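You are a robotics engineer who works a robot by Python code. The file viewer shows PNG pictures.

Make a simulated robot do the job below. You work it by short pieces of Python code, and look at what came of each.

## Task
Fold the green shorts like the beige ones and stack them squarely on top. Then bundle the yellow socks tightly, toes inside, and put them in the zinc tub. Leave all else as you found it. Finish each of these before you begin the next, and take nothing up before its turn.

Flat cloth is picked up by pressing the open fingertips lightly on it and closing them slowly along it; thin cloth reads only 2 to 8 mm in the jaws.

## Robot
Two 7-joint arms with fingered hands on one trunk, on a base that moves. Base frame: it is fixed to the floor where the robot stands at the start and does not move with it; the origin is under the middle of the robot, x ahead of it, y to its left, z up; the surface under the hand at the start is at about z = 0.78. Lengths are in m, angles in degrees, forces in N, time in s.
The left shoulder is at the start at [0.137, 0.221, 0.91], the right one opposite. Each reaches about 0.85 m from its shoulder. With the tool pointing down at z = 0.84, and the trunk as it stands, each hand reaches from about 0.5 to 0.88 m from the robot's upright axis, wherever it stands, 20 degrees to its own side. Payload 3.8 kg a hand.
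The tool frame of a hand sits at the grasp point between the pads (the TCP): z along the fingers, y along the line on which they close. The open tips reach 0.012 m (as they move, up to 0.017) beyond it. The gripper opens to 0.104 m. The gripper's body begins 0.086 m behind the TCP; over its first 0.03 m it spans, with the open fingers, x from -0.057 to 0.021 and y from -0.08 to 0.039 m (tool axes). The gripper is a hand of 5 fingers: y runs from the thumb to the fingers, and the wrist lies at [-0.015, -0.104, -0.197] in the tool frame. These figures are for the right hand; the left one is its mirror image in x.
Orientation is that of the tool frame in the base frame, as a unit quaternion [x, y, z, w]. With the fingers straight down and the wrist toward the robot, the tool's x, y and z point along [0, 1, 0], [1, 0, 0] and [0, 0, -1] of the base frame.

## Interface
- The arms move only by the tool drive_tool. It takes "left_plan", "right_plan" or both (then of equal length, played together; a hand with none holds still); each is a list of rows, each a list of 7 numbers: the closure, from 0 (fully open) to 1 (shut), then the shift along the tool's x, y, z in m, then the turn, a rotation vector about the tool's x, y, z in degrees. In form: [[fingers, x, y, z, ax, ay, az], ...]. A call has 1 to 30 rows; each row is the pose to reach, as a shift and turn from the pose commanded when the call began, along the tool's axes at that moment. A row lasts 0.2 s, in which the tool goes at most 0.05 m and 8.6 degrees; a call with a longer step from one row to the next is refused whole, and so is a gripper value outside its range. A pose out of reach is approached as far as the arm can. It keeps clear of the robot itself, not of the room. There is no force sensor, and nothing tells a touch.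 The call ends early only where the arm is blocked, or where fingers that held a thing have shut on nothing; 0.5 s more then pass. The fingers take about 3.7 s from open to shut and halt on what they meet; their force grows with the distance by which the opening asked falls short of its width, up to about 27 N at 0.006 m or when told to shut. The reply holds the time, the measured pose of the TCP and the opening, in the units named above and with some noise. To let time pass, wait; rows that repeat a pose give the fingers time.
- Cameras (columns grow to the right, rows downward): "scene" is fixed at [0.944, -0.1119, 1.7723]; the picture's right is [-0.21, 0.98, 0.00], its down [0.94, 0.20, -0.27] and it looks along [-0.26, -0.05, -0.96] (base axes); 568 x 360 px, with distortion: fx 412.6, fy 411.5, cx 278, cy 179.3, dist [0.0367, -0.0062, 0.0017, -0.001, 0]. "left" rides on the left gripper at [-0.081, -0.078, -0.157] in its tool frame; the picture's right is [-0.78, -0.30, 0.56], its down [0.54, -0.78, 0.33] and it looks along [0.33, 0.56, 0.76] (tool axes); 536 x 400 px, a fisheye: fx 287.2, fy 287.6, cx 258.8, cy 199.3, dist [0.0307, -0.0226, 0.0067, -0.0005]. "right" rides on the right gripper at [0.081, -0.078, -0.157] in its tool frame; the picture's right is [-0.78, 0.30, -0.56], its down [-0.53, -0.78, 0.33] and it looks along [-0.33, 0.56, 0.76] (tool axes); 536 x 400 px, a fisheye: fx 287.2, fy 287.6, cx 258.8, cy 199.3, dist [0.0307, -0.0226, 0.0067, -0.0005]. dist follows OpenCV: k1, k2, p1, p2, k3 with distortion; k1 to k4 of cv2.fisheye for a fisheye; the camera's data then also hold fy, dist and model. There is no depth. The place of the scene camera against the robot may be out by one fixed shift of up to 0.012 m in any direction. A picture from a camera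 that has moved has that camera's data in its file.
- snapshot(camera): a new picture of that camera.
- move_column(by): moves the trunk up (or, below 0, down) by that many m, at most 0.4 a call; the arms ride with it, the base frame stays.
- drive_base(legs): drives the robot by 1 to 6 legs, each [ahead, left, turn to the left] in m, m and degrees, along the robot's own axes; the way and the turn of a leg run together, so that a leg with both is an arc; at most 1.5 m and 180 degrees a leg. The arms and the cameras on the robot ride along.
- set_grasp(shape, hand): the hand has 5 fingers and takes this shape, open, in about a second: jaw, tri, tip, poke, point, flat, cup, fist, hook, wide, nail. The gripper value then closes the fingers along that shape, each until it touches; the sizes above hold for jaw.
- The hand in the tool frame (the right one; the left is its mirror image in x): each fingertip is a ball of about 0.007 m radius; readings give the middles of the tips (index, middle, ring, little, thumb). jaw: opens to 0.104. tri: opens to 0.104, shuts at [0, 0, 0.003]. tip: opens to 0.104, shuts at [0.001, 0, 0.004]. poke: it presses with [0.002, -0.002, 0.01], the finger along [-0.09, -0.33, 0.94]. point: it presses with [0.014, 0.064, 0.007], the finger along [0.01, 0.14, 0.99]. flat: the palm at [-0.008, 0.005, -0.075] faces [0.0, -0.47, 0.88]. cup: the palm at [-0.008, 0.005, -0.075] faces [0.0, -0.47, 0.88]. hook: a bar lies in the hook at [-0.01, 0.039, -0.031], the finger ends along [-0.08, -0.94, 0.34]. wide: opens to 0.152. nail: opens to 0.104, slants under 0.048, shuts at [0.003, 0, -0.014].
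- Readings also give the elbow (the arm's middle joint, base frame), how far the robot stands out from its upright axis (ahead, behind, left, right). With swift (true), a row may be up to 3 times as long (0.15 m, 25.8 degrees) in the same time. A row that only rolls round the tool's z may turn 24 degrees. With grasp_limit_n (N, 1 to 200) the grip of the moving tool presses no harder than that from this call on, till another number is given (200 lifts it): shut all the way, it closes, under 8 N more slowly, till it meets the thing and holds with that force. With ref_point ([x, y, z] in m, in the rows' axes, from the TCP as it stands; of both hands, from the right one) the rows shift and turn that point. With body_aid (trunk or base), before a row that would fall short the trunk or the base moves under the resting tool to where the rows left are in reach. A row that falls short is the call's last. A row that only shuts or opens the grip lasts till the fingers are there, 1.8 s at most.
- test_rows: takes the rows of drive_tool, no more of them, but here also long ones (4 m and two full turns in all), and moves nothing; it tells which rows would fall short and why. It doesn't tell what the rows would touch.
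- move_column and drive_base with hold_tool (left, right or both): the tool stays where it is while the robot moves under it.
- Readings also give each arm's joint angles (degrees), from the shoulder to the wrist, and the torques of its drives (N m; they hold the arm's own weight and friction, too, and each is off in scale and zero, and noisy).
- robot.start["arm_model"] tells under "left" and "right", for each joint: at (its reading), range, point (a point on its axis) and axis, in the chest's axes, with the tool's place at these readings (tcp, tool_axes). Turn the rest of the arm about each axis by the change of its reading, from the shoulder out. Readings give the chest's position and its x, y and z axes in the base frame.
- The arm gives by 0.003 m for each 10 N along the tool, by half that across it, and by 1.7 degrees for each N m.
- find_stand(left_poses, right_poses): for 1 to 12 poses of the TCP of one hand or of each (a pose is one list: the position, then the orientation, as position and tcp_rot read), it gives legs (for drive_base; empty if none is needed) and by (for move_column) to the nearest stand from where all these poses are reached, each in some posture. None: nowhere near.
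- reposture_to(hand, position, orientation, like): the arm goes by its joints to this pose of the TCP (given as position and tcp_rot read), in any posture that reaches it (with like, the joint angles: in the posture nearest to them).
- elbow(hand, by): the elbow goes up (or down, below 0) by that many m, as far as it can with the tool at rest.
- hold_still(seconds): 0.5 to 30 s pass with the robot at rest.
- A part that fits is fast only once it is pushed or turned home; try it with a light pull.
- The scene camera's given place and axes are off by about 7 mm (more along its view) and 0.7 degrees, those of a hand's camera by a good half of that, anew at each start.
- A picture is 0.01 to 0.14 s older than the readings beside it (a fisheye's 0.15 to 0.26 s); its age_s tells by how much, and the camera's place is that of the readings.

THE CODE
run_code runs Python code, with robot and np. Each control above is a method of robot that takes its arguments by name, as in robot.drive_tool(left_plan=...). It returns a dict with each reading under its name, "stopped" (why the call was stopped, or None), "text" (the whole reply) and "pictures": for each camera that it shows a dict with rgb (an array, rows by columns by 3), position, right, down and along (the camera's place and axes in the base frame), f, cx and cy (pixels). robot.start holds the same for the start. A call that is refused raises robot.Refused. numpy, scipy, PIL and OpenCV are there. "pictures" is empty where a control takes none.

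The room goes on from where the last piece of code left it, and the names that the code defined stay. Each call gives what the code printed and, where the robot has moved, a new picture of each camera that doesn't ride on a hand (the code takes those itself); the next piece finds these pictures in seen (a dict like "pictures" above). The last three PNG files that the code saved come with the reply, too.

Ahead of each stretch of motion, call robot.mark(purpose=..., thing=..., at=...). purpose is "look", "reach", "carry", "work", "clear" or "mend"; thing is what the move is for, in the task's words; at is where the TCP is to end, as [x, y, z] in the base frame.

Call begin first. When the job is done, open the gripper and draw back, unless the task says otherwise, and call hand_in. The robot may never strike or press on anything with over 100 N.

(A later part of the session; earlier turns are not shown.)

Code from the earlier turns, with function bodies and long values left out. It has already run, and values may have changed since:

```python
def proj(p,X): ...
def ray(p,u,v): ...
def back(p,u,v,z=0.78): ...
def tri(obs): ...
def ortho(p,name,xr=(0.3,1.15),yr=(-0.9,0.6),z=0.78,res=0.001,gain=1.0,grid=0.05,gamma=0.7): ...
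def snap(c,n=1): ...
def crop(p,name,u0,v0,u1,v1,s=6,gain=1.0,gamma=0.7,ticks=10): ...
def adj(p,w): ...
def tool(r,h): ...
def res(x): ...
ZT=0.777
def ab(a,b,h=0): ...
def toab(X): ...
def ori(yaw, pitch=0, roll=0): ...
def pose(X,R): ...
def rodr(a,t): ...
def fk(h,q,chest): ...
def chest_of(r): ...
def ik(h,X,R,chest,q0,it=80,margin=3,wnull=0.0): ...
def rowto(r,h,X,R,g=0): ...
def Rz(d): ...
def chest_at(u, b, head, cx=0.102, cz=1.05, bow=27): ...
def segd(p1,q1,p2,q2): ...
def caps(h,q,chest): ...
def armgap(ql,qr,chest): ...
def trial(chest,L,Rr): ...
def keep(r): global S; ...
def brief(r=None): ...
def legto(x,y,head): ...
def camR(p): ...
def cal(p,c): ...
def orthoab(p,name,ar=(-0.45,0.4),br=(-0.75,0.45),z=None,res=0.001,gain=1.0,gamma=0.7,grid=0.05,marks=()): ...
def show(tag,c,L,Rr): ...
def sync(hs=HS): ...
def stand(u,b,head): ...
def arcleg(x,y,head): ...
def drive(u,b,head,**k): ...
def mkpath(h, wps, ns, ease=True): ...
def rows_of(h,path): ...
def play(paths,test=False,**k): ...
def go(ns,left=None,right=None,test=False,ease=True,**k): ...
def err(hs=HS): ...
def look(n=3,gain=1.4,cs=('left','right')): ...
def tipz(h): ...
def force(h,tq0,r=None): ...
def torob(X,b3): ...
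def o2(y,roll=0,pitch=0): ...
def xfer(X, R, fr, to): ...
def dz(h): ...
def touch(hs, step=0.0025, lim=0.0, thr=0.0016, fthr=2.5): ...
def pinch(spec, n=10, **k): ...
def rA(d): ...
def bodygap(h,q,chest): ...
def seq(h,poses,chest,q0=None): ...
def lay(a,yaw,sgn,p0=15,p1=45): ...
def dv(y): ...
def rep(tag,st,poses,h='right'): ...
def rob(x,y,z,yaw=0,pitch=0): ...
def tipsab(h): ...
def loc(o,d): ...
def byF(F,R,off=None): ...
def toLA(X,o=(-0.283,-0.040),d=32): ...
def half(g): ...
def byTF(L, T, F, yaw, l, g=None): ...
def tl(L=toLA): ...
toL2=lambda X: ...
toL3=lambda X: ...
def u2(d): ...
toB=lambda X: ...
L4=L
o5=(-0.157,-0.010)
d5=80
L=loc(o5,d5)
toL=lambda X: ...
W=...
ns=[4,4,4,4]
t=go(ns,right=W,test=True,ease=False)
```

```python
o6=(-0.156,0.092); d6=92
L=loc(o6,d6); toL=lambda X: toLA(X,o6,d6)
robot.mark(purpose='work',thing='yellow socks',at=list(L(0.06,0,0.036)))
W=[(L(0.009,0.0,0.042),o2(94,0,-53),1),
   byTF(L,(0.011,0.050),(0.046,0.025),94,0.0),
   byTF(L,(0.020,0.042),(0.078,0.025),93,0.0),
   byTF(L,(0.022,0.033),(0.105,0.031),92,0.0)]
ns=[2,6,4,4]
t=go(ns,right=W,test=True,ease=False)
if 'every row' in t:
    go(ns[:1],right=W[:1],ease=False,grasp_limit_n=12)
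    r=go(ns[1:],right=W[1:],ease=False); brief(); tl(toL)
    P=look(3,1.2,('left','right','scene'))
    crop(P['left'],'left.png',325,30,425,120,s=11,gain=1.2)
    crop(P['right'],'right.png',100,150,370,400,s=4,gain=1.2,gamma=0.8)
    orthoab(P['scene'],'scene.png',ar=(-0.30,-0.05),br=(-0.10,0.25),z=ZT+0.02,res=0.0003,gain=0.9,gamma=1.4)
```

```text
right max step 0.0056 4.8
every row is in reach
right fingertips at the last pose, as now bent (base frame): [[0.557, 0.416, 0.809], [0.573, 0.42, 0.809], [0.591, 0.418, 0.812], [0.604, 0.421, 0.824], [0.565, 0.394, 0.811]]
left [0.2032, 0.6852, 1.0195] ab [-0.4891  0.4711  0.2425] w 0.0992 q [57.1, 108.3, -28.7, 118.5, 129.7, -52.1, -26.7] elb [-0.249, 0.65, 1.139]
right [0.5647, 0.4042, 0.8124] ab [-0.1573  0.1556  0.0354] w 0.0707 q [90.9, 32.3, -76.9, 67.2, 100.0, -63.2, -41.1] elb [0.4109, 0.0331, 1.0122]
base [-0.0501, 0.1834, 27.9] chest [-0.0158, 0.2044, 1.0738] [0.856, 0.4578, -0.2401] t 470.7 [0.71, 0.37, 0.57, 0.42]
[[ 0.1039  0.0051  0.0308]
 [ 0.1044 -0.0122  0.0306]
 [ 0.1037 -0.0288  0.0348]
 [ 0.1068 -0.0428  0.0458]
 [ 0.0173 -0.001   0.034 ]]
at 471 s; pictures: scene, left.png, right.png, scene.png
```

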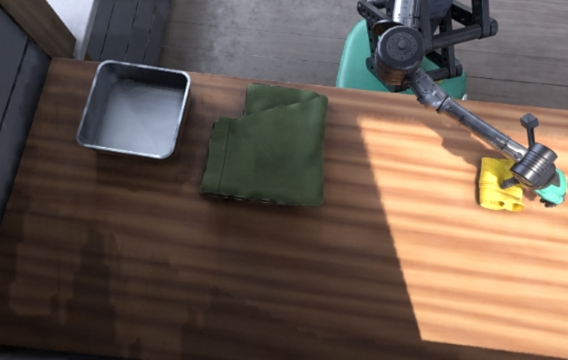

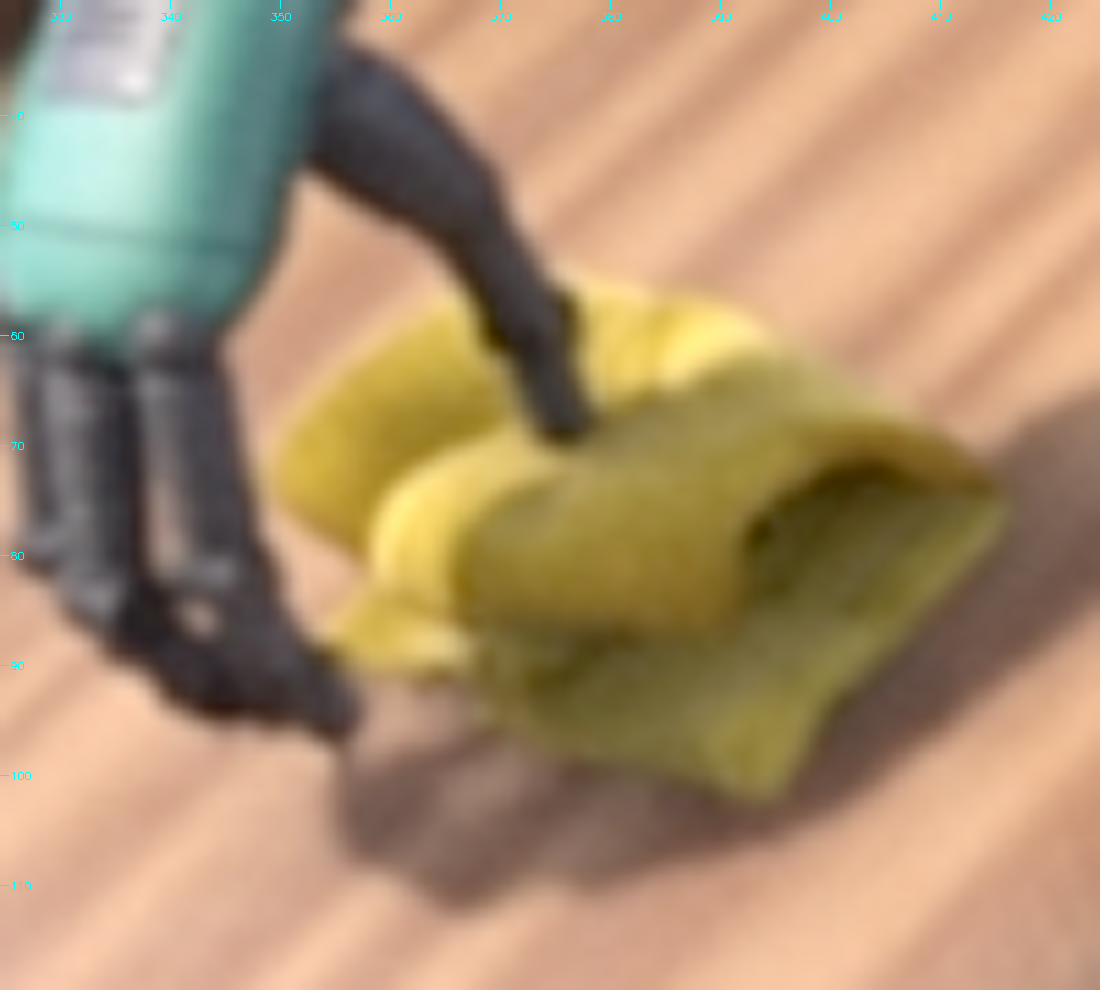

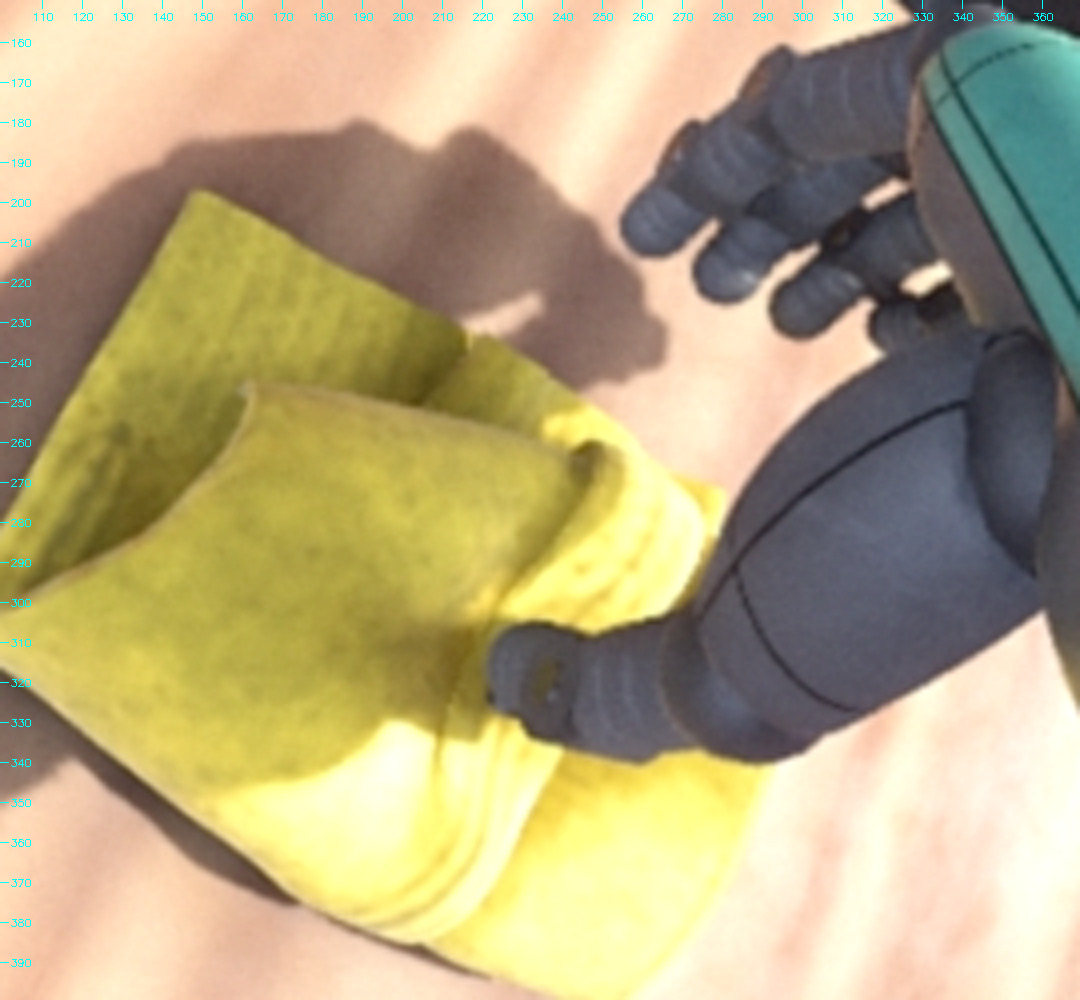

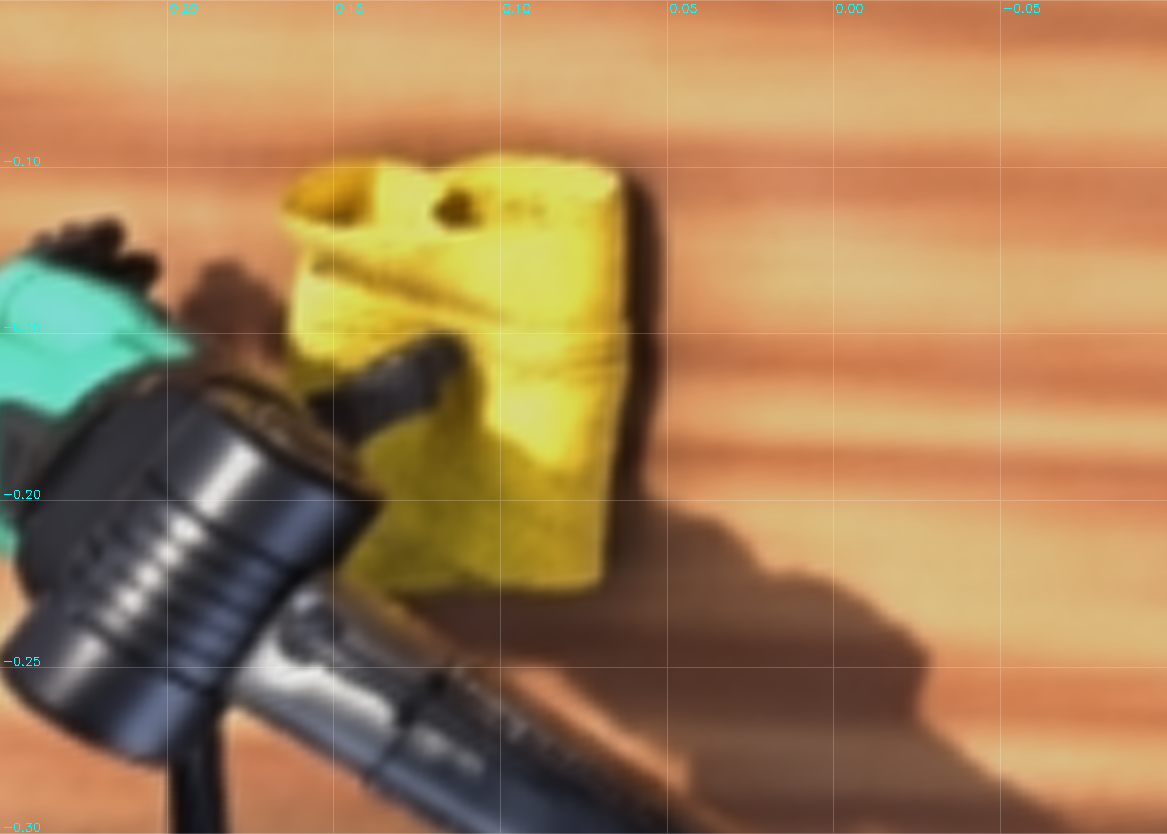

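```python
robot.mark(purpose='reach',thing='yellow socks',at=list(L(-0.012,0.008,0.04)))
W=[byTF(L,(0.016,0.060),(0.098,0.066),92,0.002),
   byTF(L,(-0.035,0.056),(0.044,0.075),90,0.008),
   byTF(L,(-0.050,0.020),(0.025,0.058),89,0.008)]
ns=[3,4,3]
t=go(ns,right=W,test=True)
if 'every row' in t:
    r=go(ns,right=W); brief(); tl(toL)
    P=look(3,1.2,('left','right','scene'))
    crop(P['left'],'left.png',325,30,425,120,s=11,gain=1.2)
    crop(P['right'],'right.png',110,110,370,370,s=4,gain=1.2,gamma=0.8)
    orthoab(P['scene'],'scene.png',ar=(-0.30,-0.05),br=(-0.10,0.25),z=ZT+0.02,res=0.0003,gain=0.9,gamma=1.4)
```

```text
right max step 0.0202 4.7
every row is in reach
right fingertips at the last pose, as now bent (base frame): [[0.558, 0.364, 0.834], [0.574, 0.365, 0.834], [0.592, 0.365, 0.838], [0.606, 0.361, 0.849], [0.57, 0.286, 0.796]]
left [0.2031, 0.6851, 1.0195] ab [-0.4892  0.471   0.2425] w 0.0992 q [57.1, 108.3, -28.6, 118.5, 129.7, -52.1, -26.7] elb [-0.249, 0.65, 1.139]
right [0.5667, 0.3256, 0.819] ab [-0.1631  0.0772  0.042 ] w 0.0716 q [68.0, 55.1, -58.7, 83.9, 125.4, -48.0, -65.9] elb [0.3709, -0.095, 0.967]
base [-0.0501, 0.1834, 27.9] chest [-0.0158, 0.2043, 1.0737] [0.856, 0.4578, -0.2401] t 473.4 [0.67, 0.37, 0.57, 0.52]
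[[ 0.0234  0.0115  0.0571]
 [ 0.0229 -0.0058  0.0571]
 [ 0.0208 -0.0224  0.0607]
 [ 0.0155 -0.0377  0.0731]
 [-0.0502  0.0097  0.0198]]
at 473 s; pictures: scene, left.png, right.png, scene.png
```

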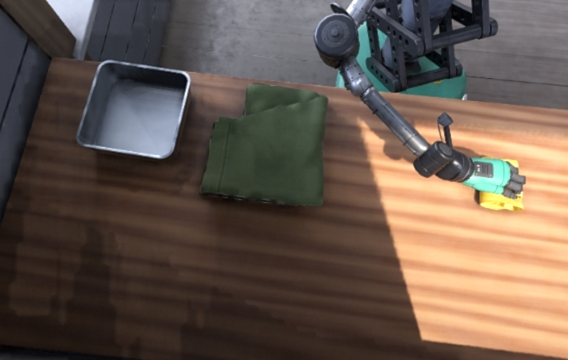

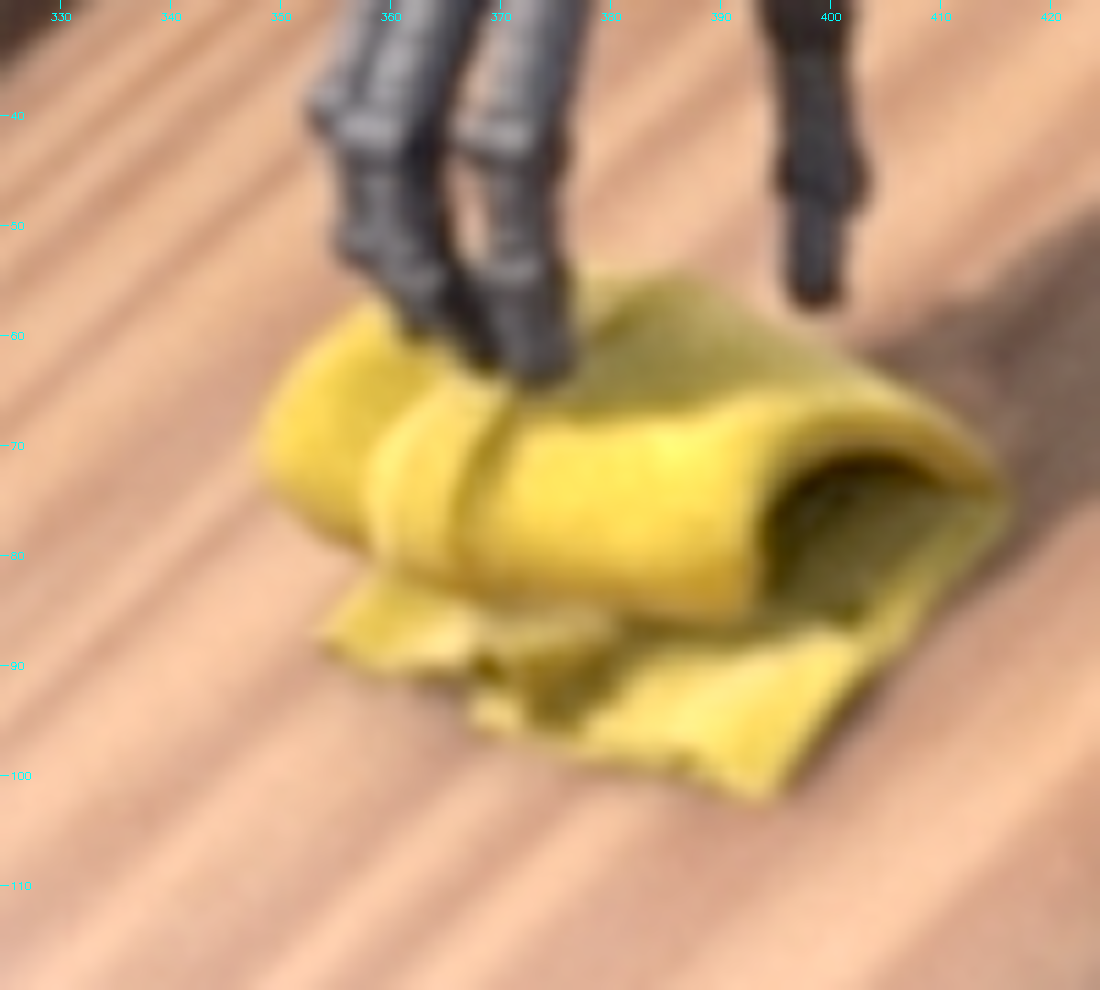

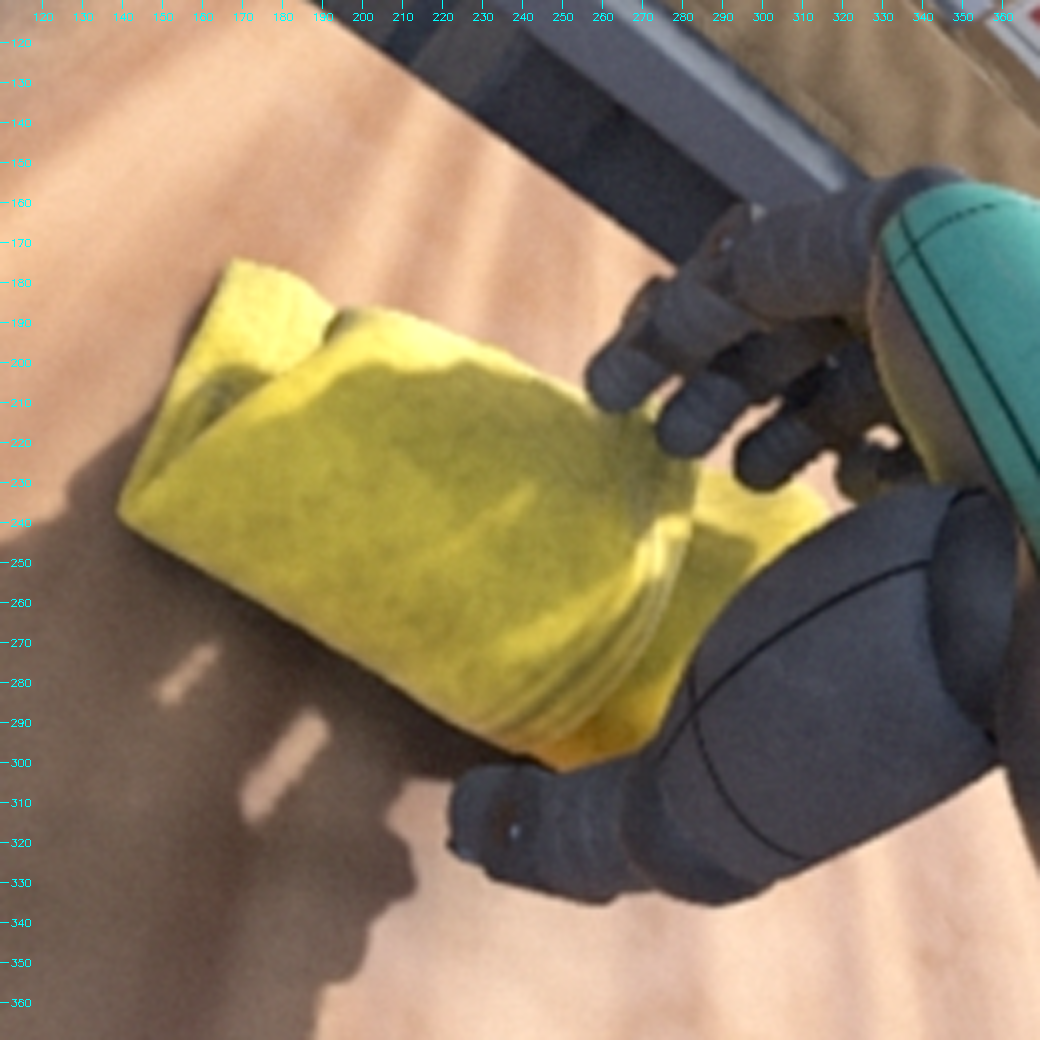

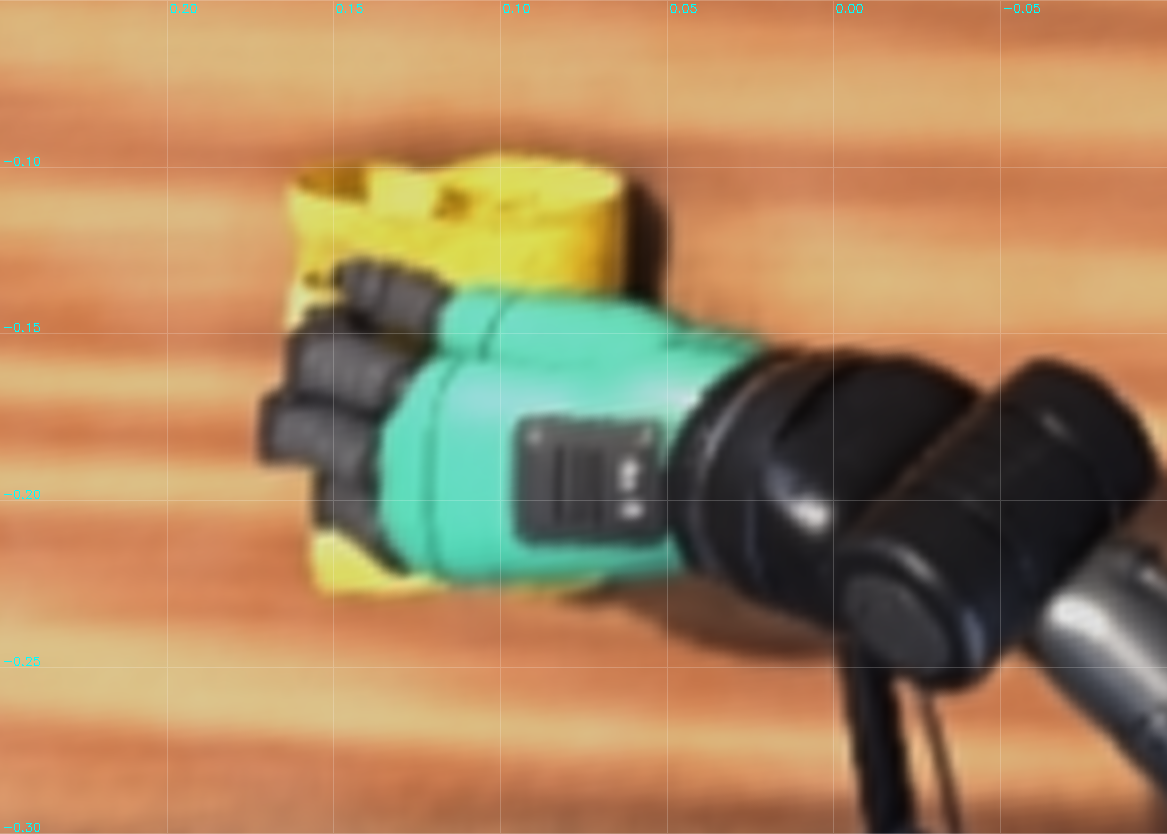

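```python
brief()
robot.mark(purpose='work',thing='yellow socks',at=list(L(0.014,0.008,0.028)))
W=[byTF(L,(-0.046,0.0055),(0.030,0.038),89,0.008),
   byTF(L,(-0.020,0.0055),(0.030,0.032),89,0.008),
   byTF(L,(0.000,0.011),(0.028,0.028),89,0.008),
   byTF(L,(0.008,0.018),(0.023,0.027),89,0.008,g=1)]
ns=[3,6,5,4]
t=go(ns,right=W,test=True,ease=False)
if 'every row' in t:
    r=go(ns,right=W,ease=False,grasp_limit_n=12); brief(); tl(toL)
    P=look(3,1.2,('left','right','scene'))
    crop(P['left'],'left.png',325,30,425,120,s=11,gain=1.2)
    crop(P['right'],'right.png',110,110,370,370,s=4,gain=1.2,gamma=0.8)
    orthoab(P['scene'],'scene.png',ar=(-0.30,-0.05),br=(-0.10,0.25),z=ZT+0.02,res=0.0003,gain=0.9,gamma=1.4)
```

```text
left [0.2031, 0.6851, 1.0195] ab [-0.4892  0.471   0.2425] w 0.0992 q [57.1, 108.3, -28.6, 118.5, 129.7, -52.1, -26.7] elb [-0.249, 0.65, 1.139]
right [0.5667, 0.3256, 0.819] ab [-0.1631  0.0772  0.042 ] w 0.0716 q [68.0, 55.1, -58.7, 83.9, 125.4, -48.0, -65.9] elb [0.3709, -0.095, 0.967]
base [-0.0501, 0.1834, 27.9] chest [-0.0158, 0.2043, 1.0737] [0.856, 0.4578, -0.2401] t 473.4 [0.67, 0.37, 0.57, 0.52]
right max step 0.0077 1.2
every row is in reach
right fingertips at the last pose, as now bent (base frame): [[0.554, 0.39, 0.82], [0.571, 0.392, 0.82], [0.588, 0.392, 0.824], [0.603, 0.387, 0.836], [0.566, 0.32, 0.778]]
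left [0.2032, 0.685, 1.0195] ab [-0.4891  0.4709  0.2425] w 0.0992 q [57.2, 108.4, -28.6, 118.5, 129.8, -52.1, -26.7] elb [-0.249, 0.65, 1.139]
right [0.5638, 0.3532, 0.8023] ab [-0.1633  0.1049  0.0253] w 0.0248 q [65.5, 50.7, -58.2, 80.8, 128.8, -45.1, -71.8] elb [0.3722, -0.077, 0.9489]
base [-0.0501, 0.1834, 27.9] chest [-0.0156, 0.2044, 1.0731] [0.8558, 0.4577, -0.2409] t 477.5 [0.68, 0.37, 0.57, 0.5]
[[ 0.0315  0.0117  0.032 ]
 [ 0.0313 -0.005   0.0327]
 [ 0.0267 -0.0213  0.0337]
 [ 0.0198 -0.0356  0.0445]
 [ 0.0037  0.009   0.0192]]
at 478 s; pictures: scene, left.png, right.png, scene.png
```

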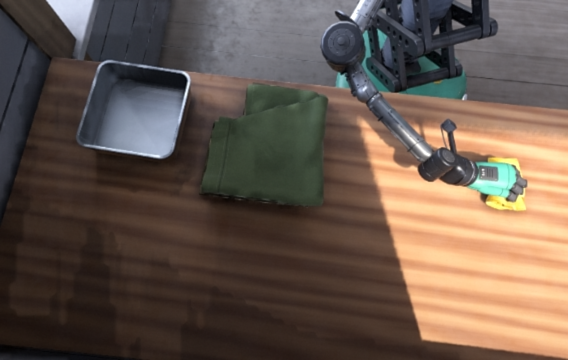

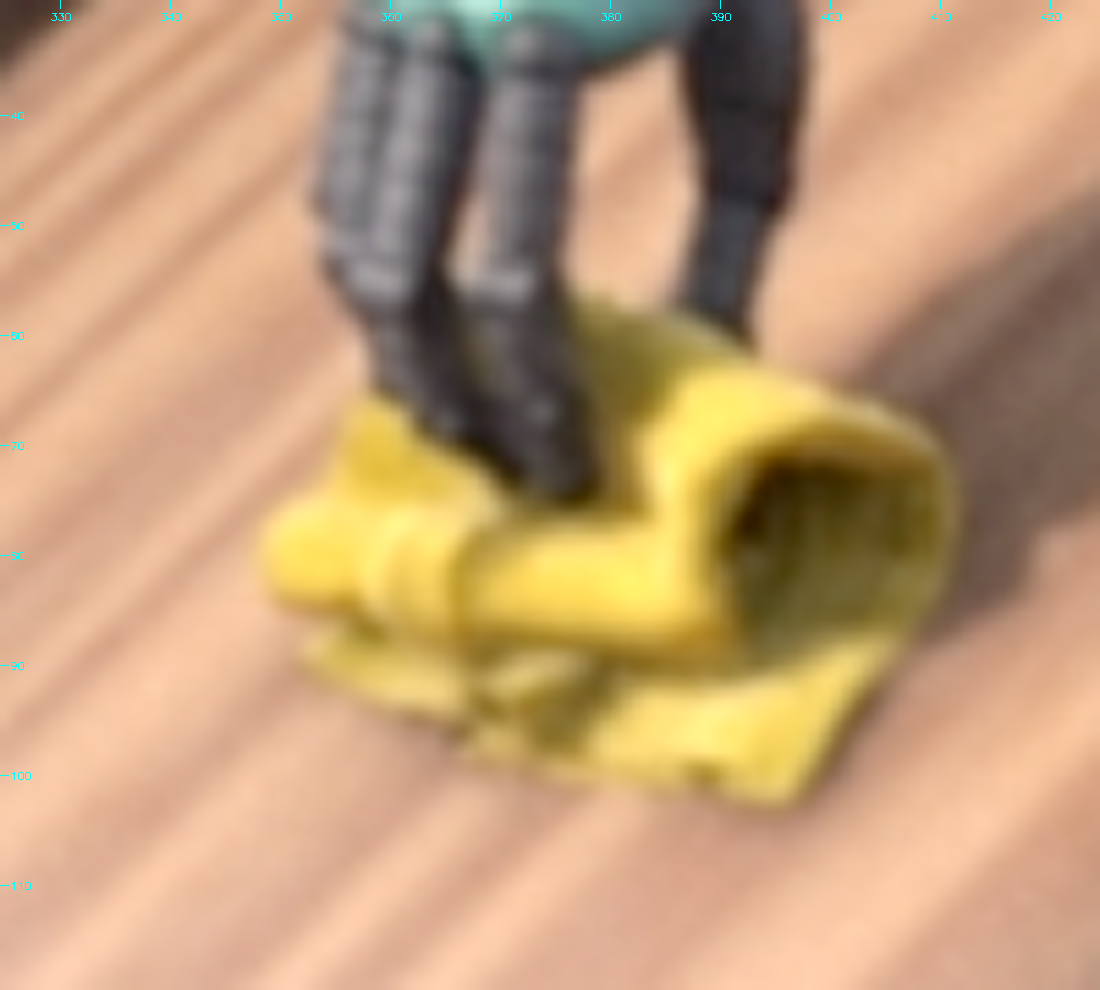

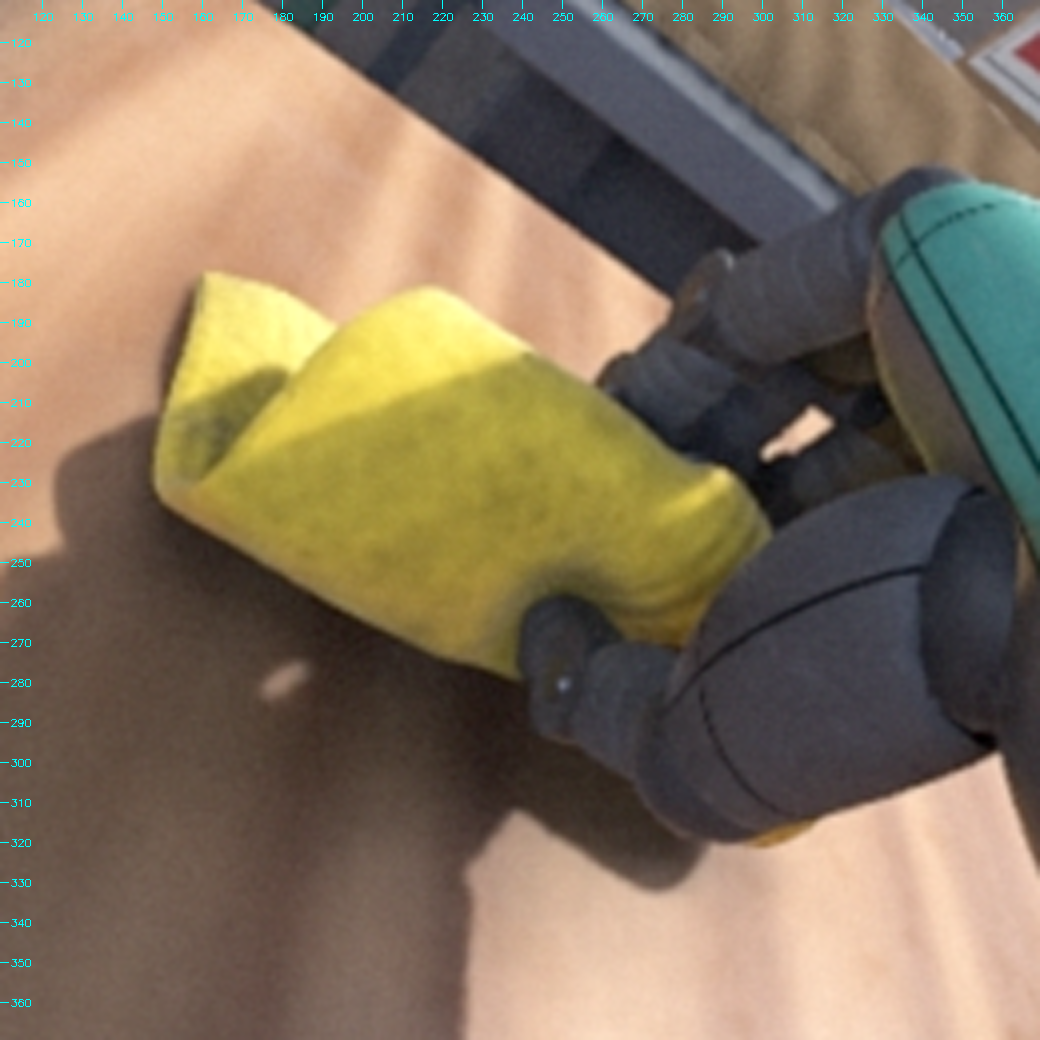

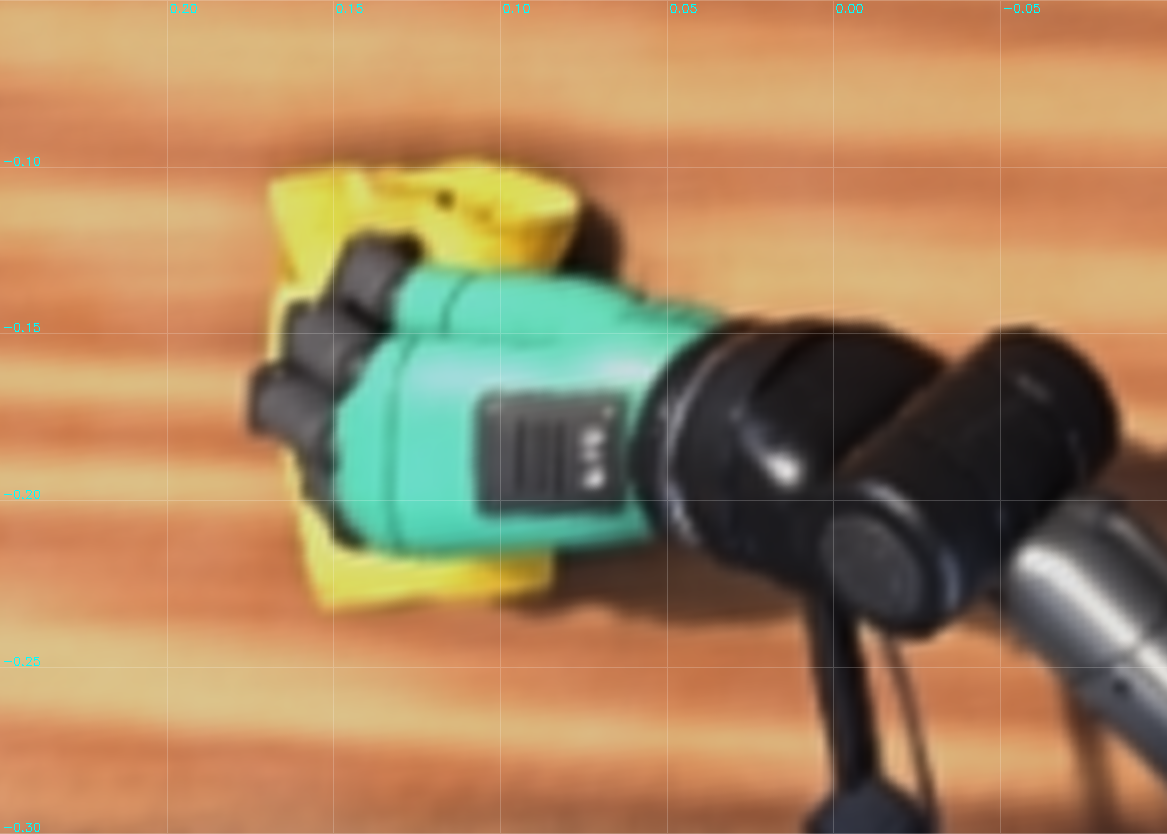

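```python
robot.mark(purpose='work',thing='yellow socks',at=list(ab(-0.164,0.128,0.043)))
W=[(ab(-0.163,0.107,0.037),o2(89,0,10),1),(ab(-0.163,0.113,0.045),o2(89,0,-13),1),(ab(-0.164,0.121,0.047),o2(89,0,-36),1),(ab(-0.164,0.128,0.043),o2(89,0,-55),1)]
ns=[4,4,4,4]
t=go(ns,right=W,test=True,ease=False)
if 'every row' in t:
    r=go(ns,right=W,ease=False,grasp_limit_n=12); brief(); print(np.round(tipsab('right'),4))
    P=look(3,1.2,('left','right','scene'))
    crop(P['left'],'left.png',315,30,415,120,s=11,gain=1.2)
    crop(P['right'],'right.png',110,110,370,370,s=4,gain=1.2,gamma=0.8)
    orthoab(P['scene'],'scene.png',ar=(-0.30,-0.05),br=(-0.05,0.27),z=ZT+0.03,res=0.0003,gain=0.9,gamma=1.4)
```

```text
right max step 0.0031 5.8
right hand would fall short: row 16 (row 16: the arm is stretched; short by 0.003 m and 4.0 degrees; the last pose is in reach with the trunk moved by -0.05 m; with body_aid the robot looks for a place from which the rows are in reach)
right fingertips at the last pose, as now bent (base frame): [[0.555, 0.383, 0.802], [0.571, 0.386, 0.802], [0.587, 0.387, 0.805], [0.602, 0.399, 0.813], [0.561, 0.369, 0.828]]
at 478 s; pictures: scene
```

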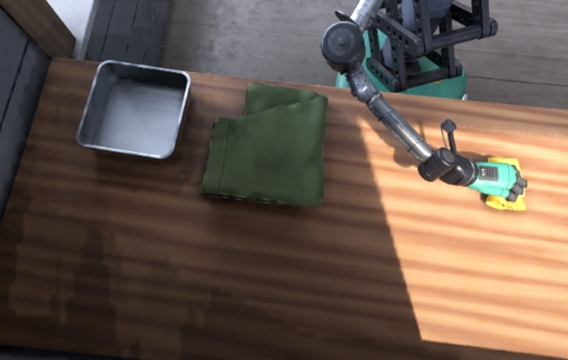

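```python
robot.mark(purpose='work',thing='yellow socks',at=list(ab(-0.172,0.110,0.043)))
W=[(ab(-0.165,0.105,0.037),o2(89,0,10),1),(ab(-0.167,0.106,0.045),o2(89,0,-13),1),(ab(-0.170,0.108,0.047),o2(89,0,-36),1),(ab(-0.172,0.110,0.043),o2(89,0,-55),1)]
ns=[4,4,4,4]
t=go(ns,right=W,test=True,ease=False)
if 'every row' in t:
    r=go(ns,right=W,ease=False,grasp_limit_n=12); brief(); print(np.round(tipsab('right'),4))
    P=look(3,1.2,('left','right','scene'))
    crop(P['left'],'left.png',325,30,425,120,s=11,gain=1.2)
    crop(P['right'],'right.png',110,110,370,370,s=4,gain=1.2,gamma=0.8)
    orthoab(P['scene'],'scene.png',ar=(-0.30,-0.05),br=(-0.05,0.27),z=ZT+0.03,res=0.0003,gain=0.9,gamma=1.4)
```

```text
right max step 0.0031 5.8
every row is in reach
right fingertips at the last pose, as now bent (base frame): [[0.548, 0.365, 0.802], [0.565, 0.367, 0.802], [0.581, 0.369, 0.805], [0.595, 0.381, 0.813], [0.555, 0.35, 0.828]]
left [0.2031, 0.6852, 1.0194] ab [-0.4892  0.4711  0.2424] w 0.0992 q [57.1, 108.3, -28.7, 118.5, 129.7, -52.0, -26.7] elb [-0.249, 0.6502, 1.1399]
right [0.5555, 0.3579, 0.8194] ab [-0.1711  0.1104  0.0424] w 0.0223 q [101.0, -3.6, -96.8, 24.3, 83.5, -98.8, -38.7] elb [0.355, 0.206, 1.046]
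base [-0.0501, 0.1835, 27.9] chest [-0.0159, 0.2044, 1.0739] [0.8561, 0.4578, -0.2399] t 481.3 [0.72, 0.37, 0.57, 0.34]
[[-0.1766  0.1183  0.0268]
 [-0.1594  0.118   0.0259]
 [-0.1438  0.1185  0.0302]
 [-0.1283  0.1283  0.036 ]
 [-0.1718  0.1034  0.0525]]
at 481 s; pictures: scene, left.png, right.png, scene.png
```

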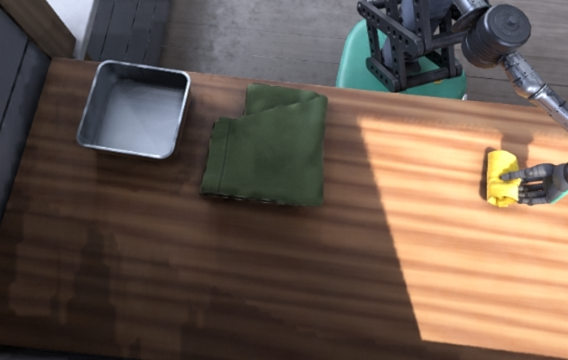

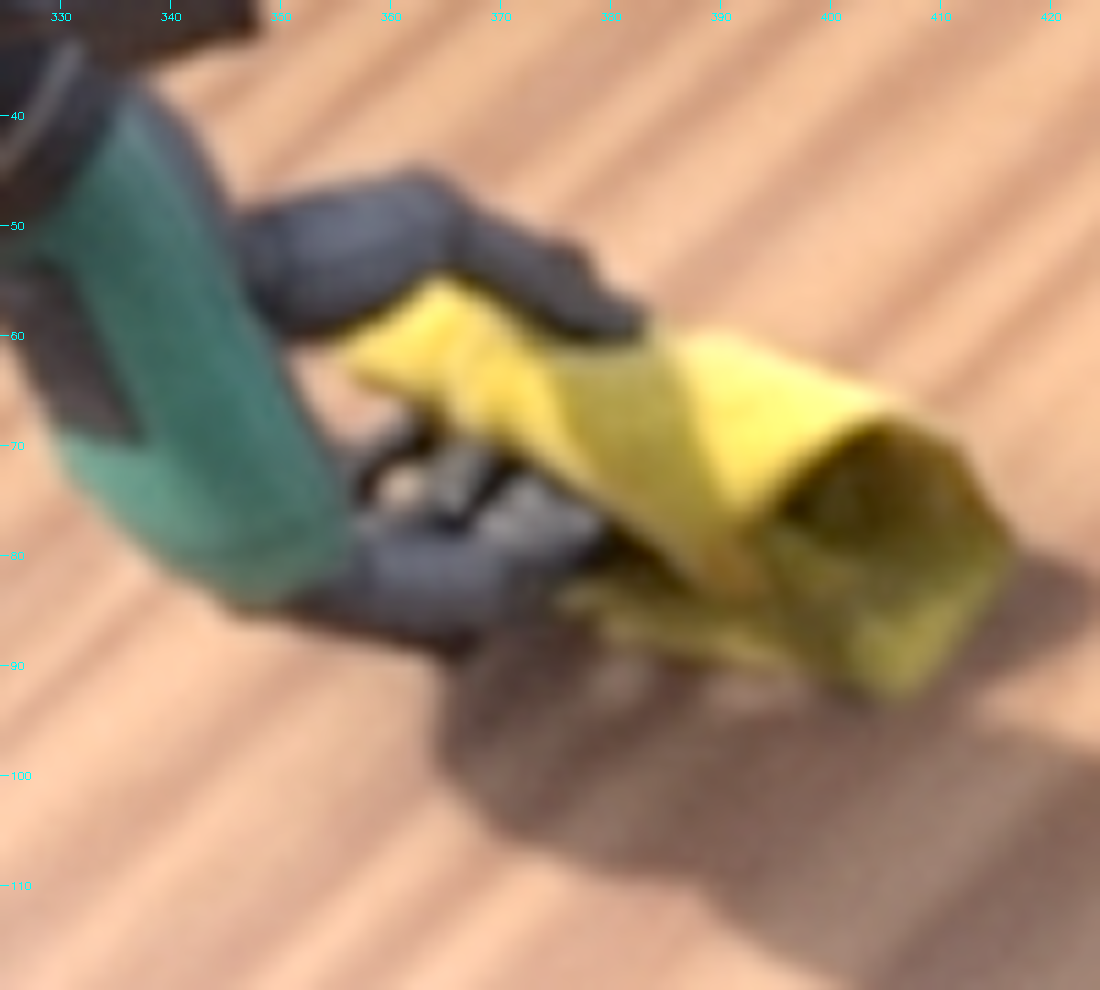

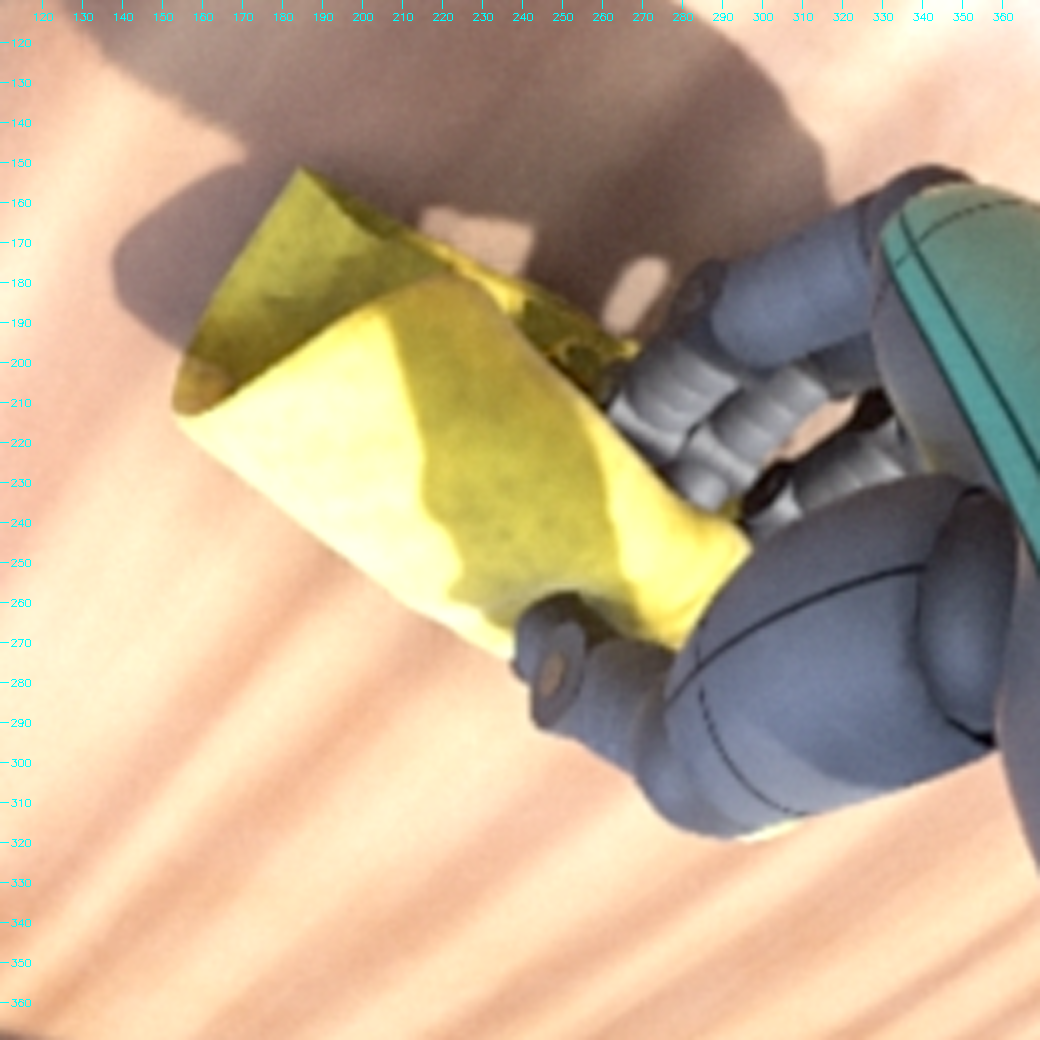

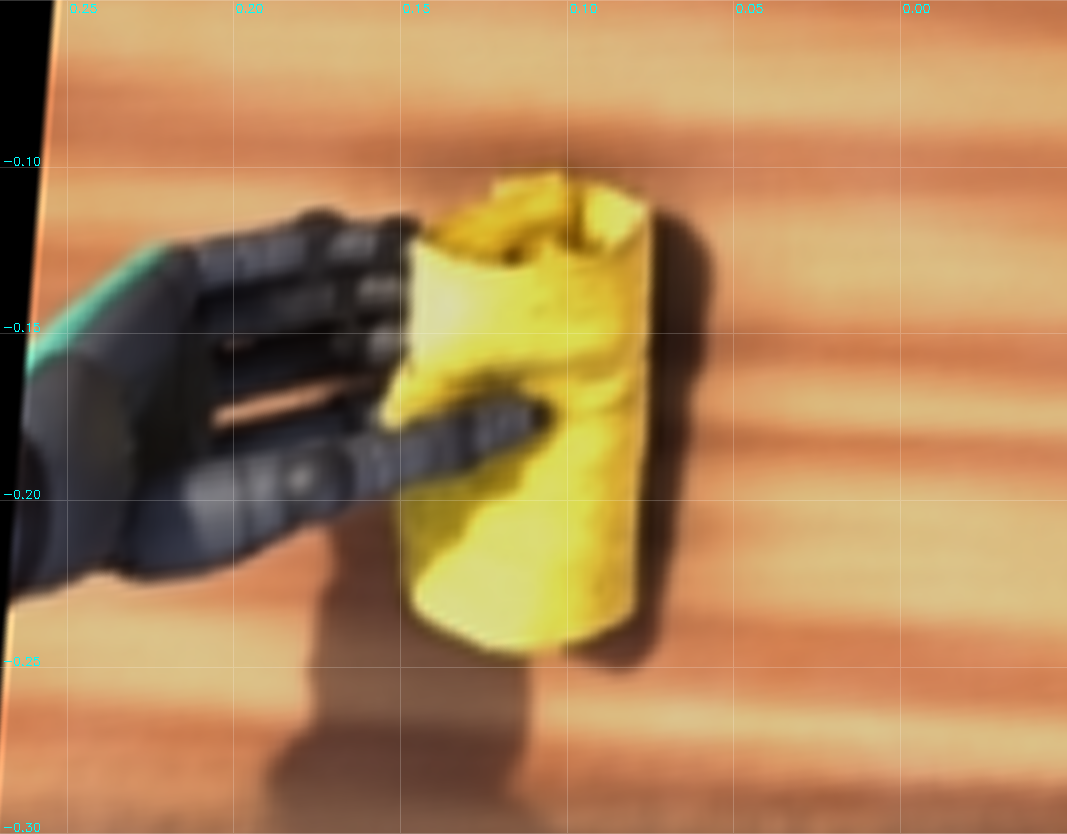

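```python
o7=(-0.171,0.110); d7=89
L=loc(o7,d7); toL=lambda X: toLA(X,o7,d7)
robot.mark(purpose='work',thing='yellow socks',at=list(L(0.046,0,0.04)))
W=[byTF(L,(-0.003,0.052),(0.032,0.021),89,0.0),
   byTF(L,(0.003,0.047),(0.062,0.023),89,0.0),
   byTF(L,(0.004,0.041),(0.088,0.036),89,0.0)]
ns=[5,4,4]
t=go(ns,right=W,test=True,ease=False)
if 'every row' in t:
    r=go(ns,right=W,ease=False); brief(); tl(toL)
    P=look(3,1.2,('left','right','scene'))
    crop(P['left'],'left.png',325,30,425,120,s=11,gain=1.2)
    crop(P['right'],'right.png',90,150,370,400,s=4,gain=1.2,gamma=0.8)
    orthoab(P['scene'],'scene.png',ar=(-0.30,-0.05),br=(-0.05,0.27),z=ZT+0.03,res=0.0003,gain=0.9,gamma=1.4)
```

```text
right max step 0.0045 4.8
every row is in reach
right fingertips at the last pose, as now bent (base frame): [[0.545, 0.42, 0.815], [0.562, 0.422, 0.815], [0.578, 0.421, 0.818], [0.593, 0.424, 0.83], [0.552, 0.392, 0.819]]
left [0.2031, 0.685, 1.0196] ab [-0.4892  0.4709  0.2426] w 0.0992 q [57.1, 108.3, -28.6, 118.5, 129.7, -52.1, -26.7] elb [-0.249, 0.65, 1.139]
right [0.5526, 0.4041, 0.8196] ab [-0.1694  0.1567  0.0426] w 0.0707 q [91.8, 33.6, -77.6, 72.3, 96.2, -63.1, -33.0] elb [0.4119, 0.026, 1.0159]
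base [-0.0501, 0.1834, 27.9] chest [-0.0158, 0.2043, 1.0736] [0.856, 0.4578, -0.2401] t 484.4 [0.7, 0.37, 0.57, 0.43]
[[ 0.0875  0.0052  0.0362]
 [ 0.088  -0.0118  0.0364]
 [ 0.0884 -0.0296  0.0388]
 [ 0.0912 -0.0423  0.0528]
 [-0.0003 -0.0009  0.0431]]
at 485 s; pictures: scene, left.png, right.png, scene.png
```

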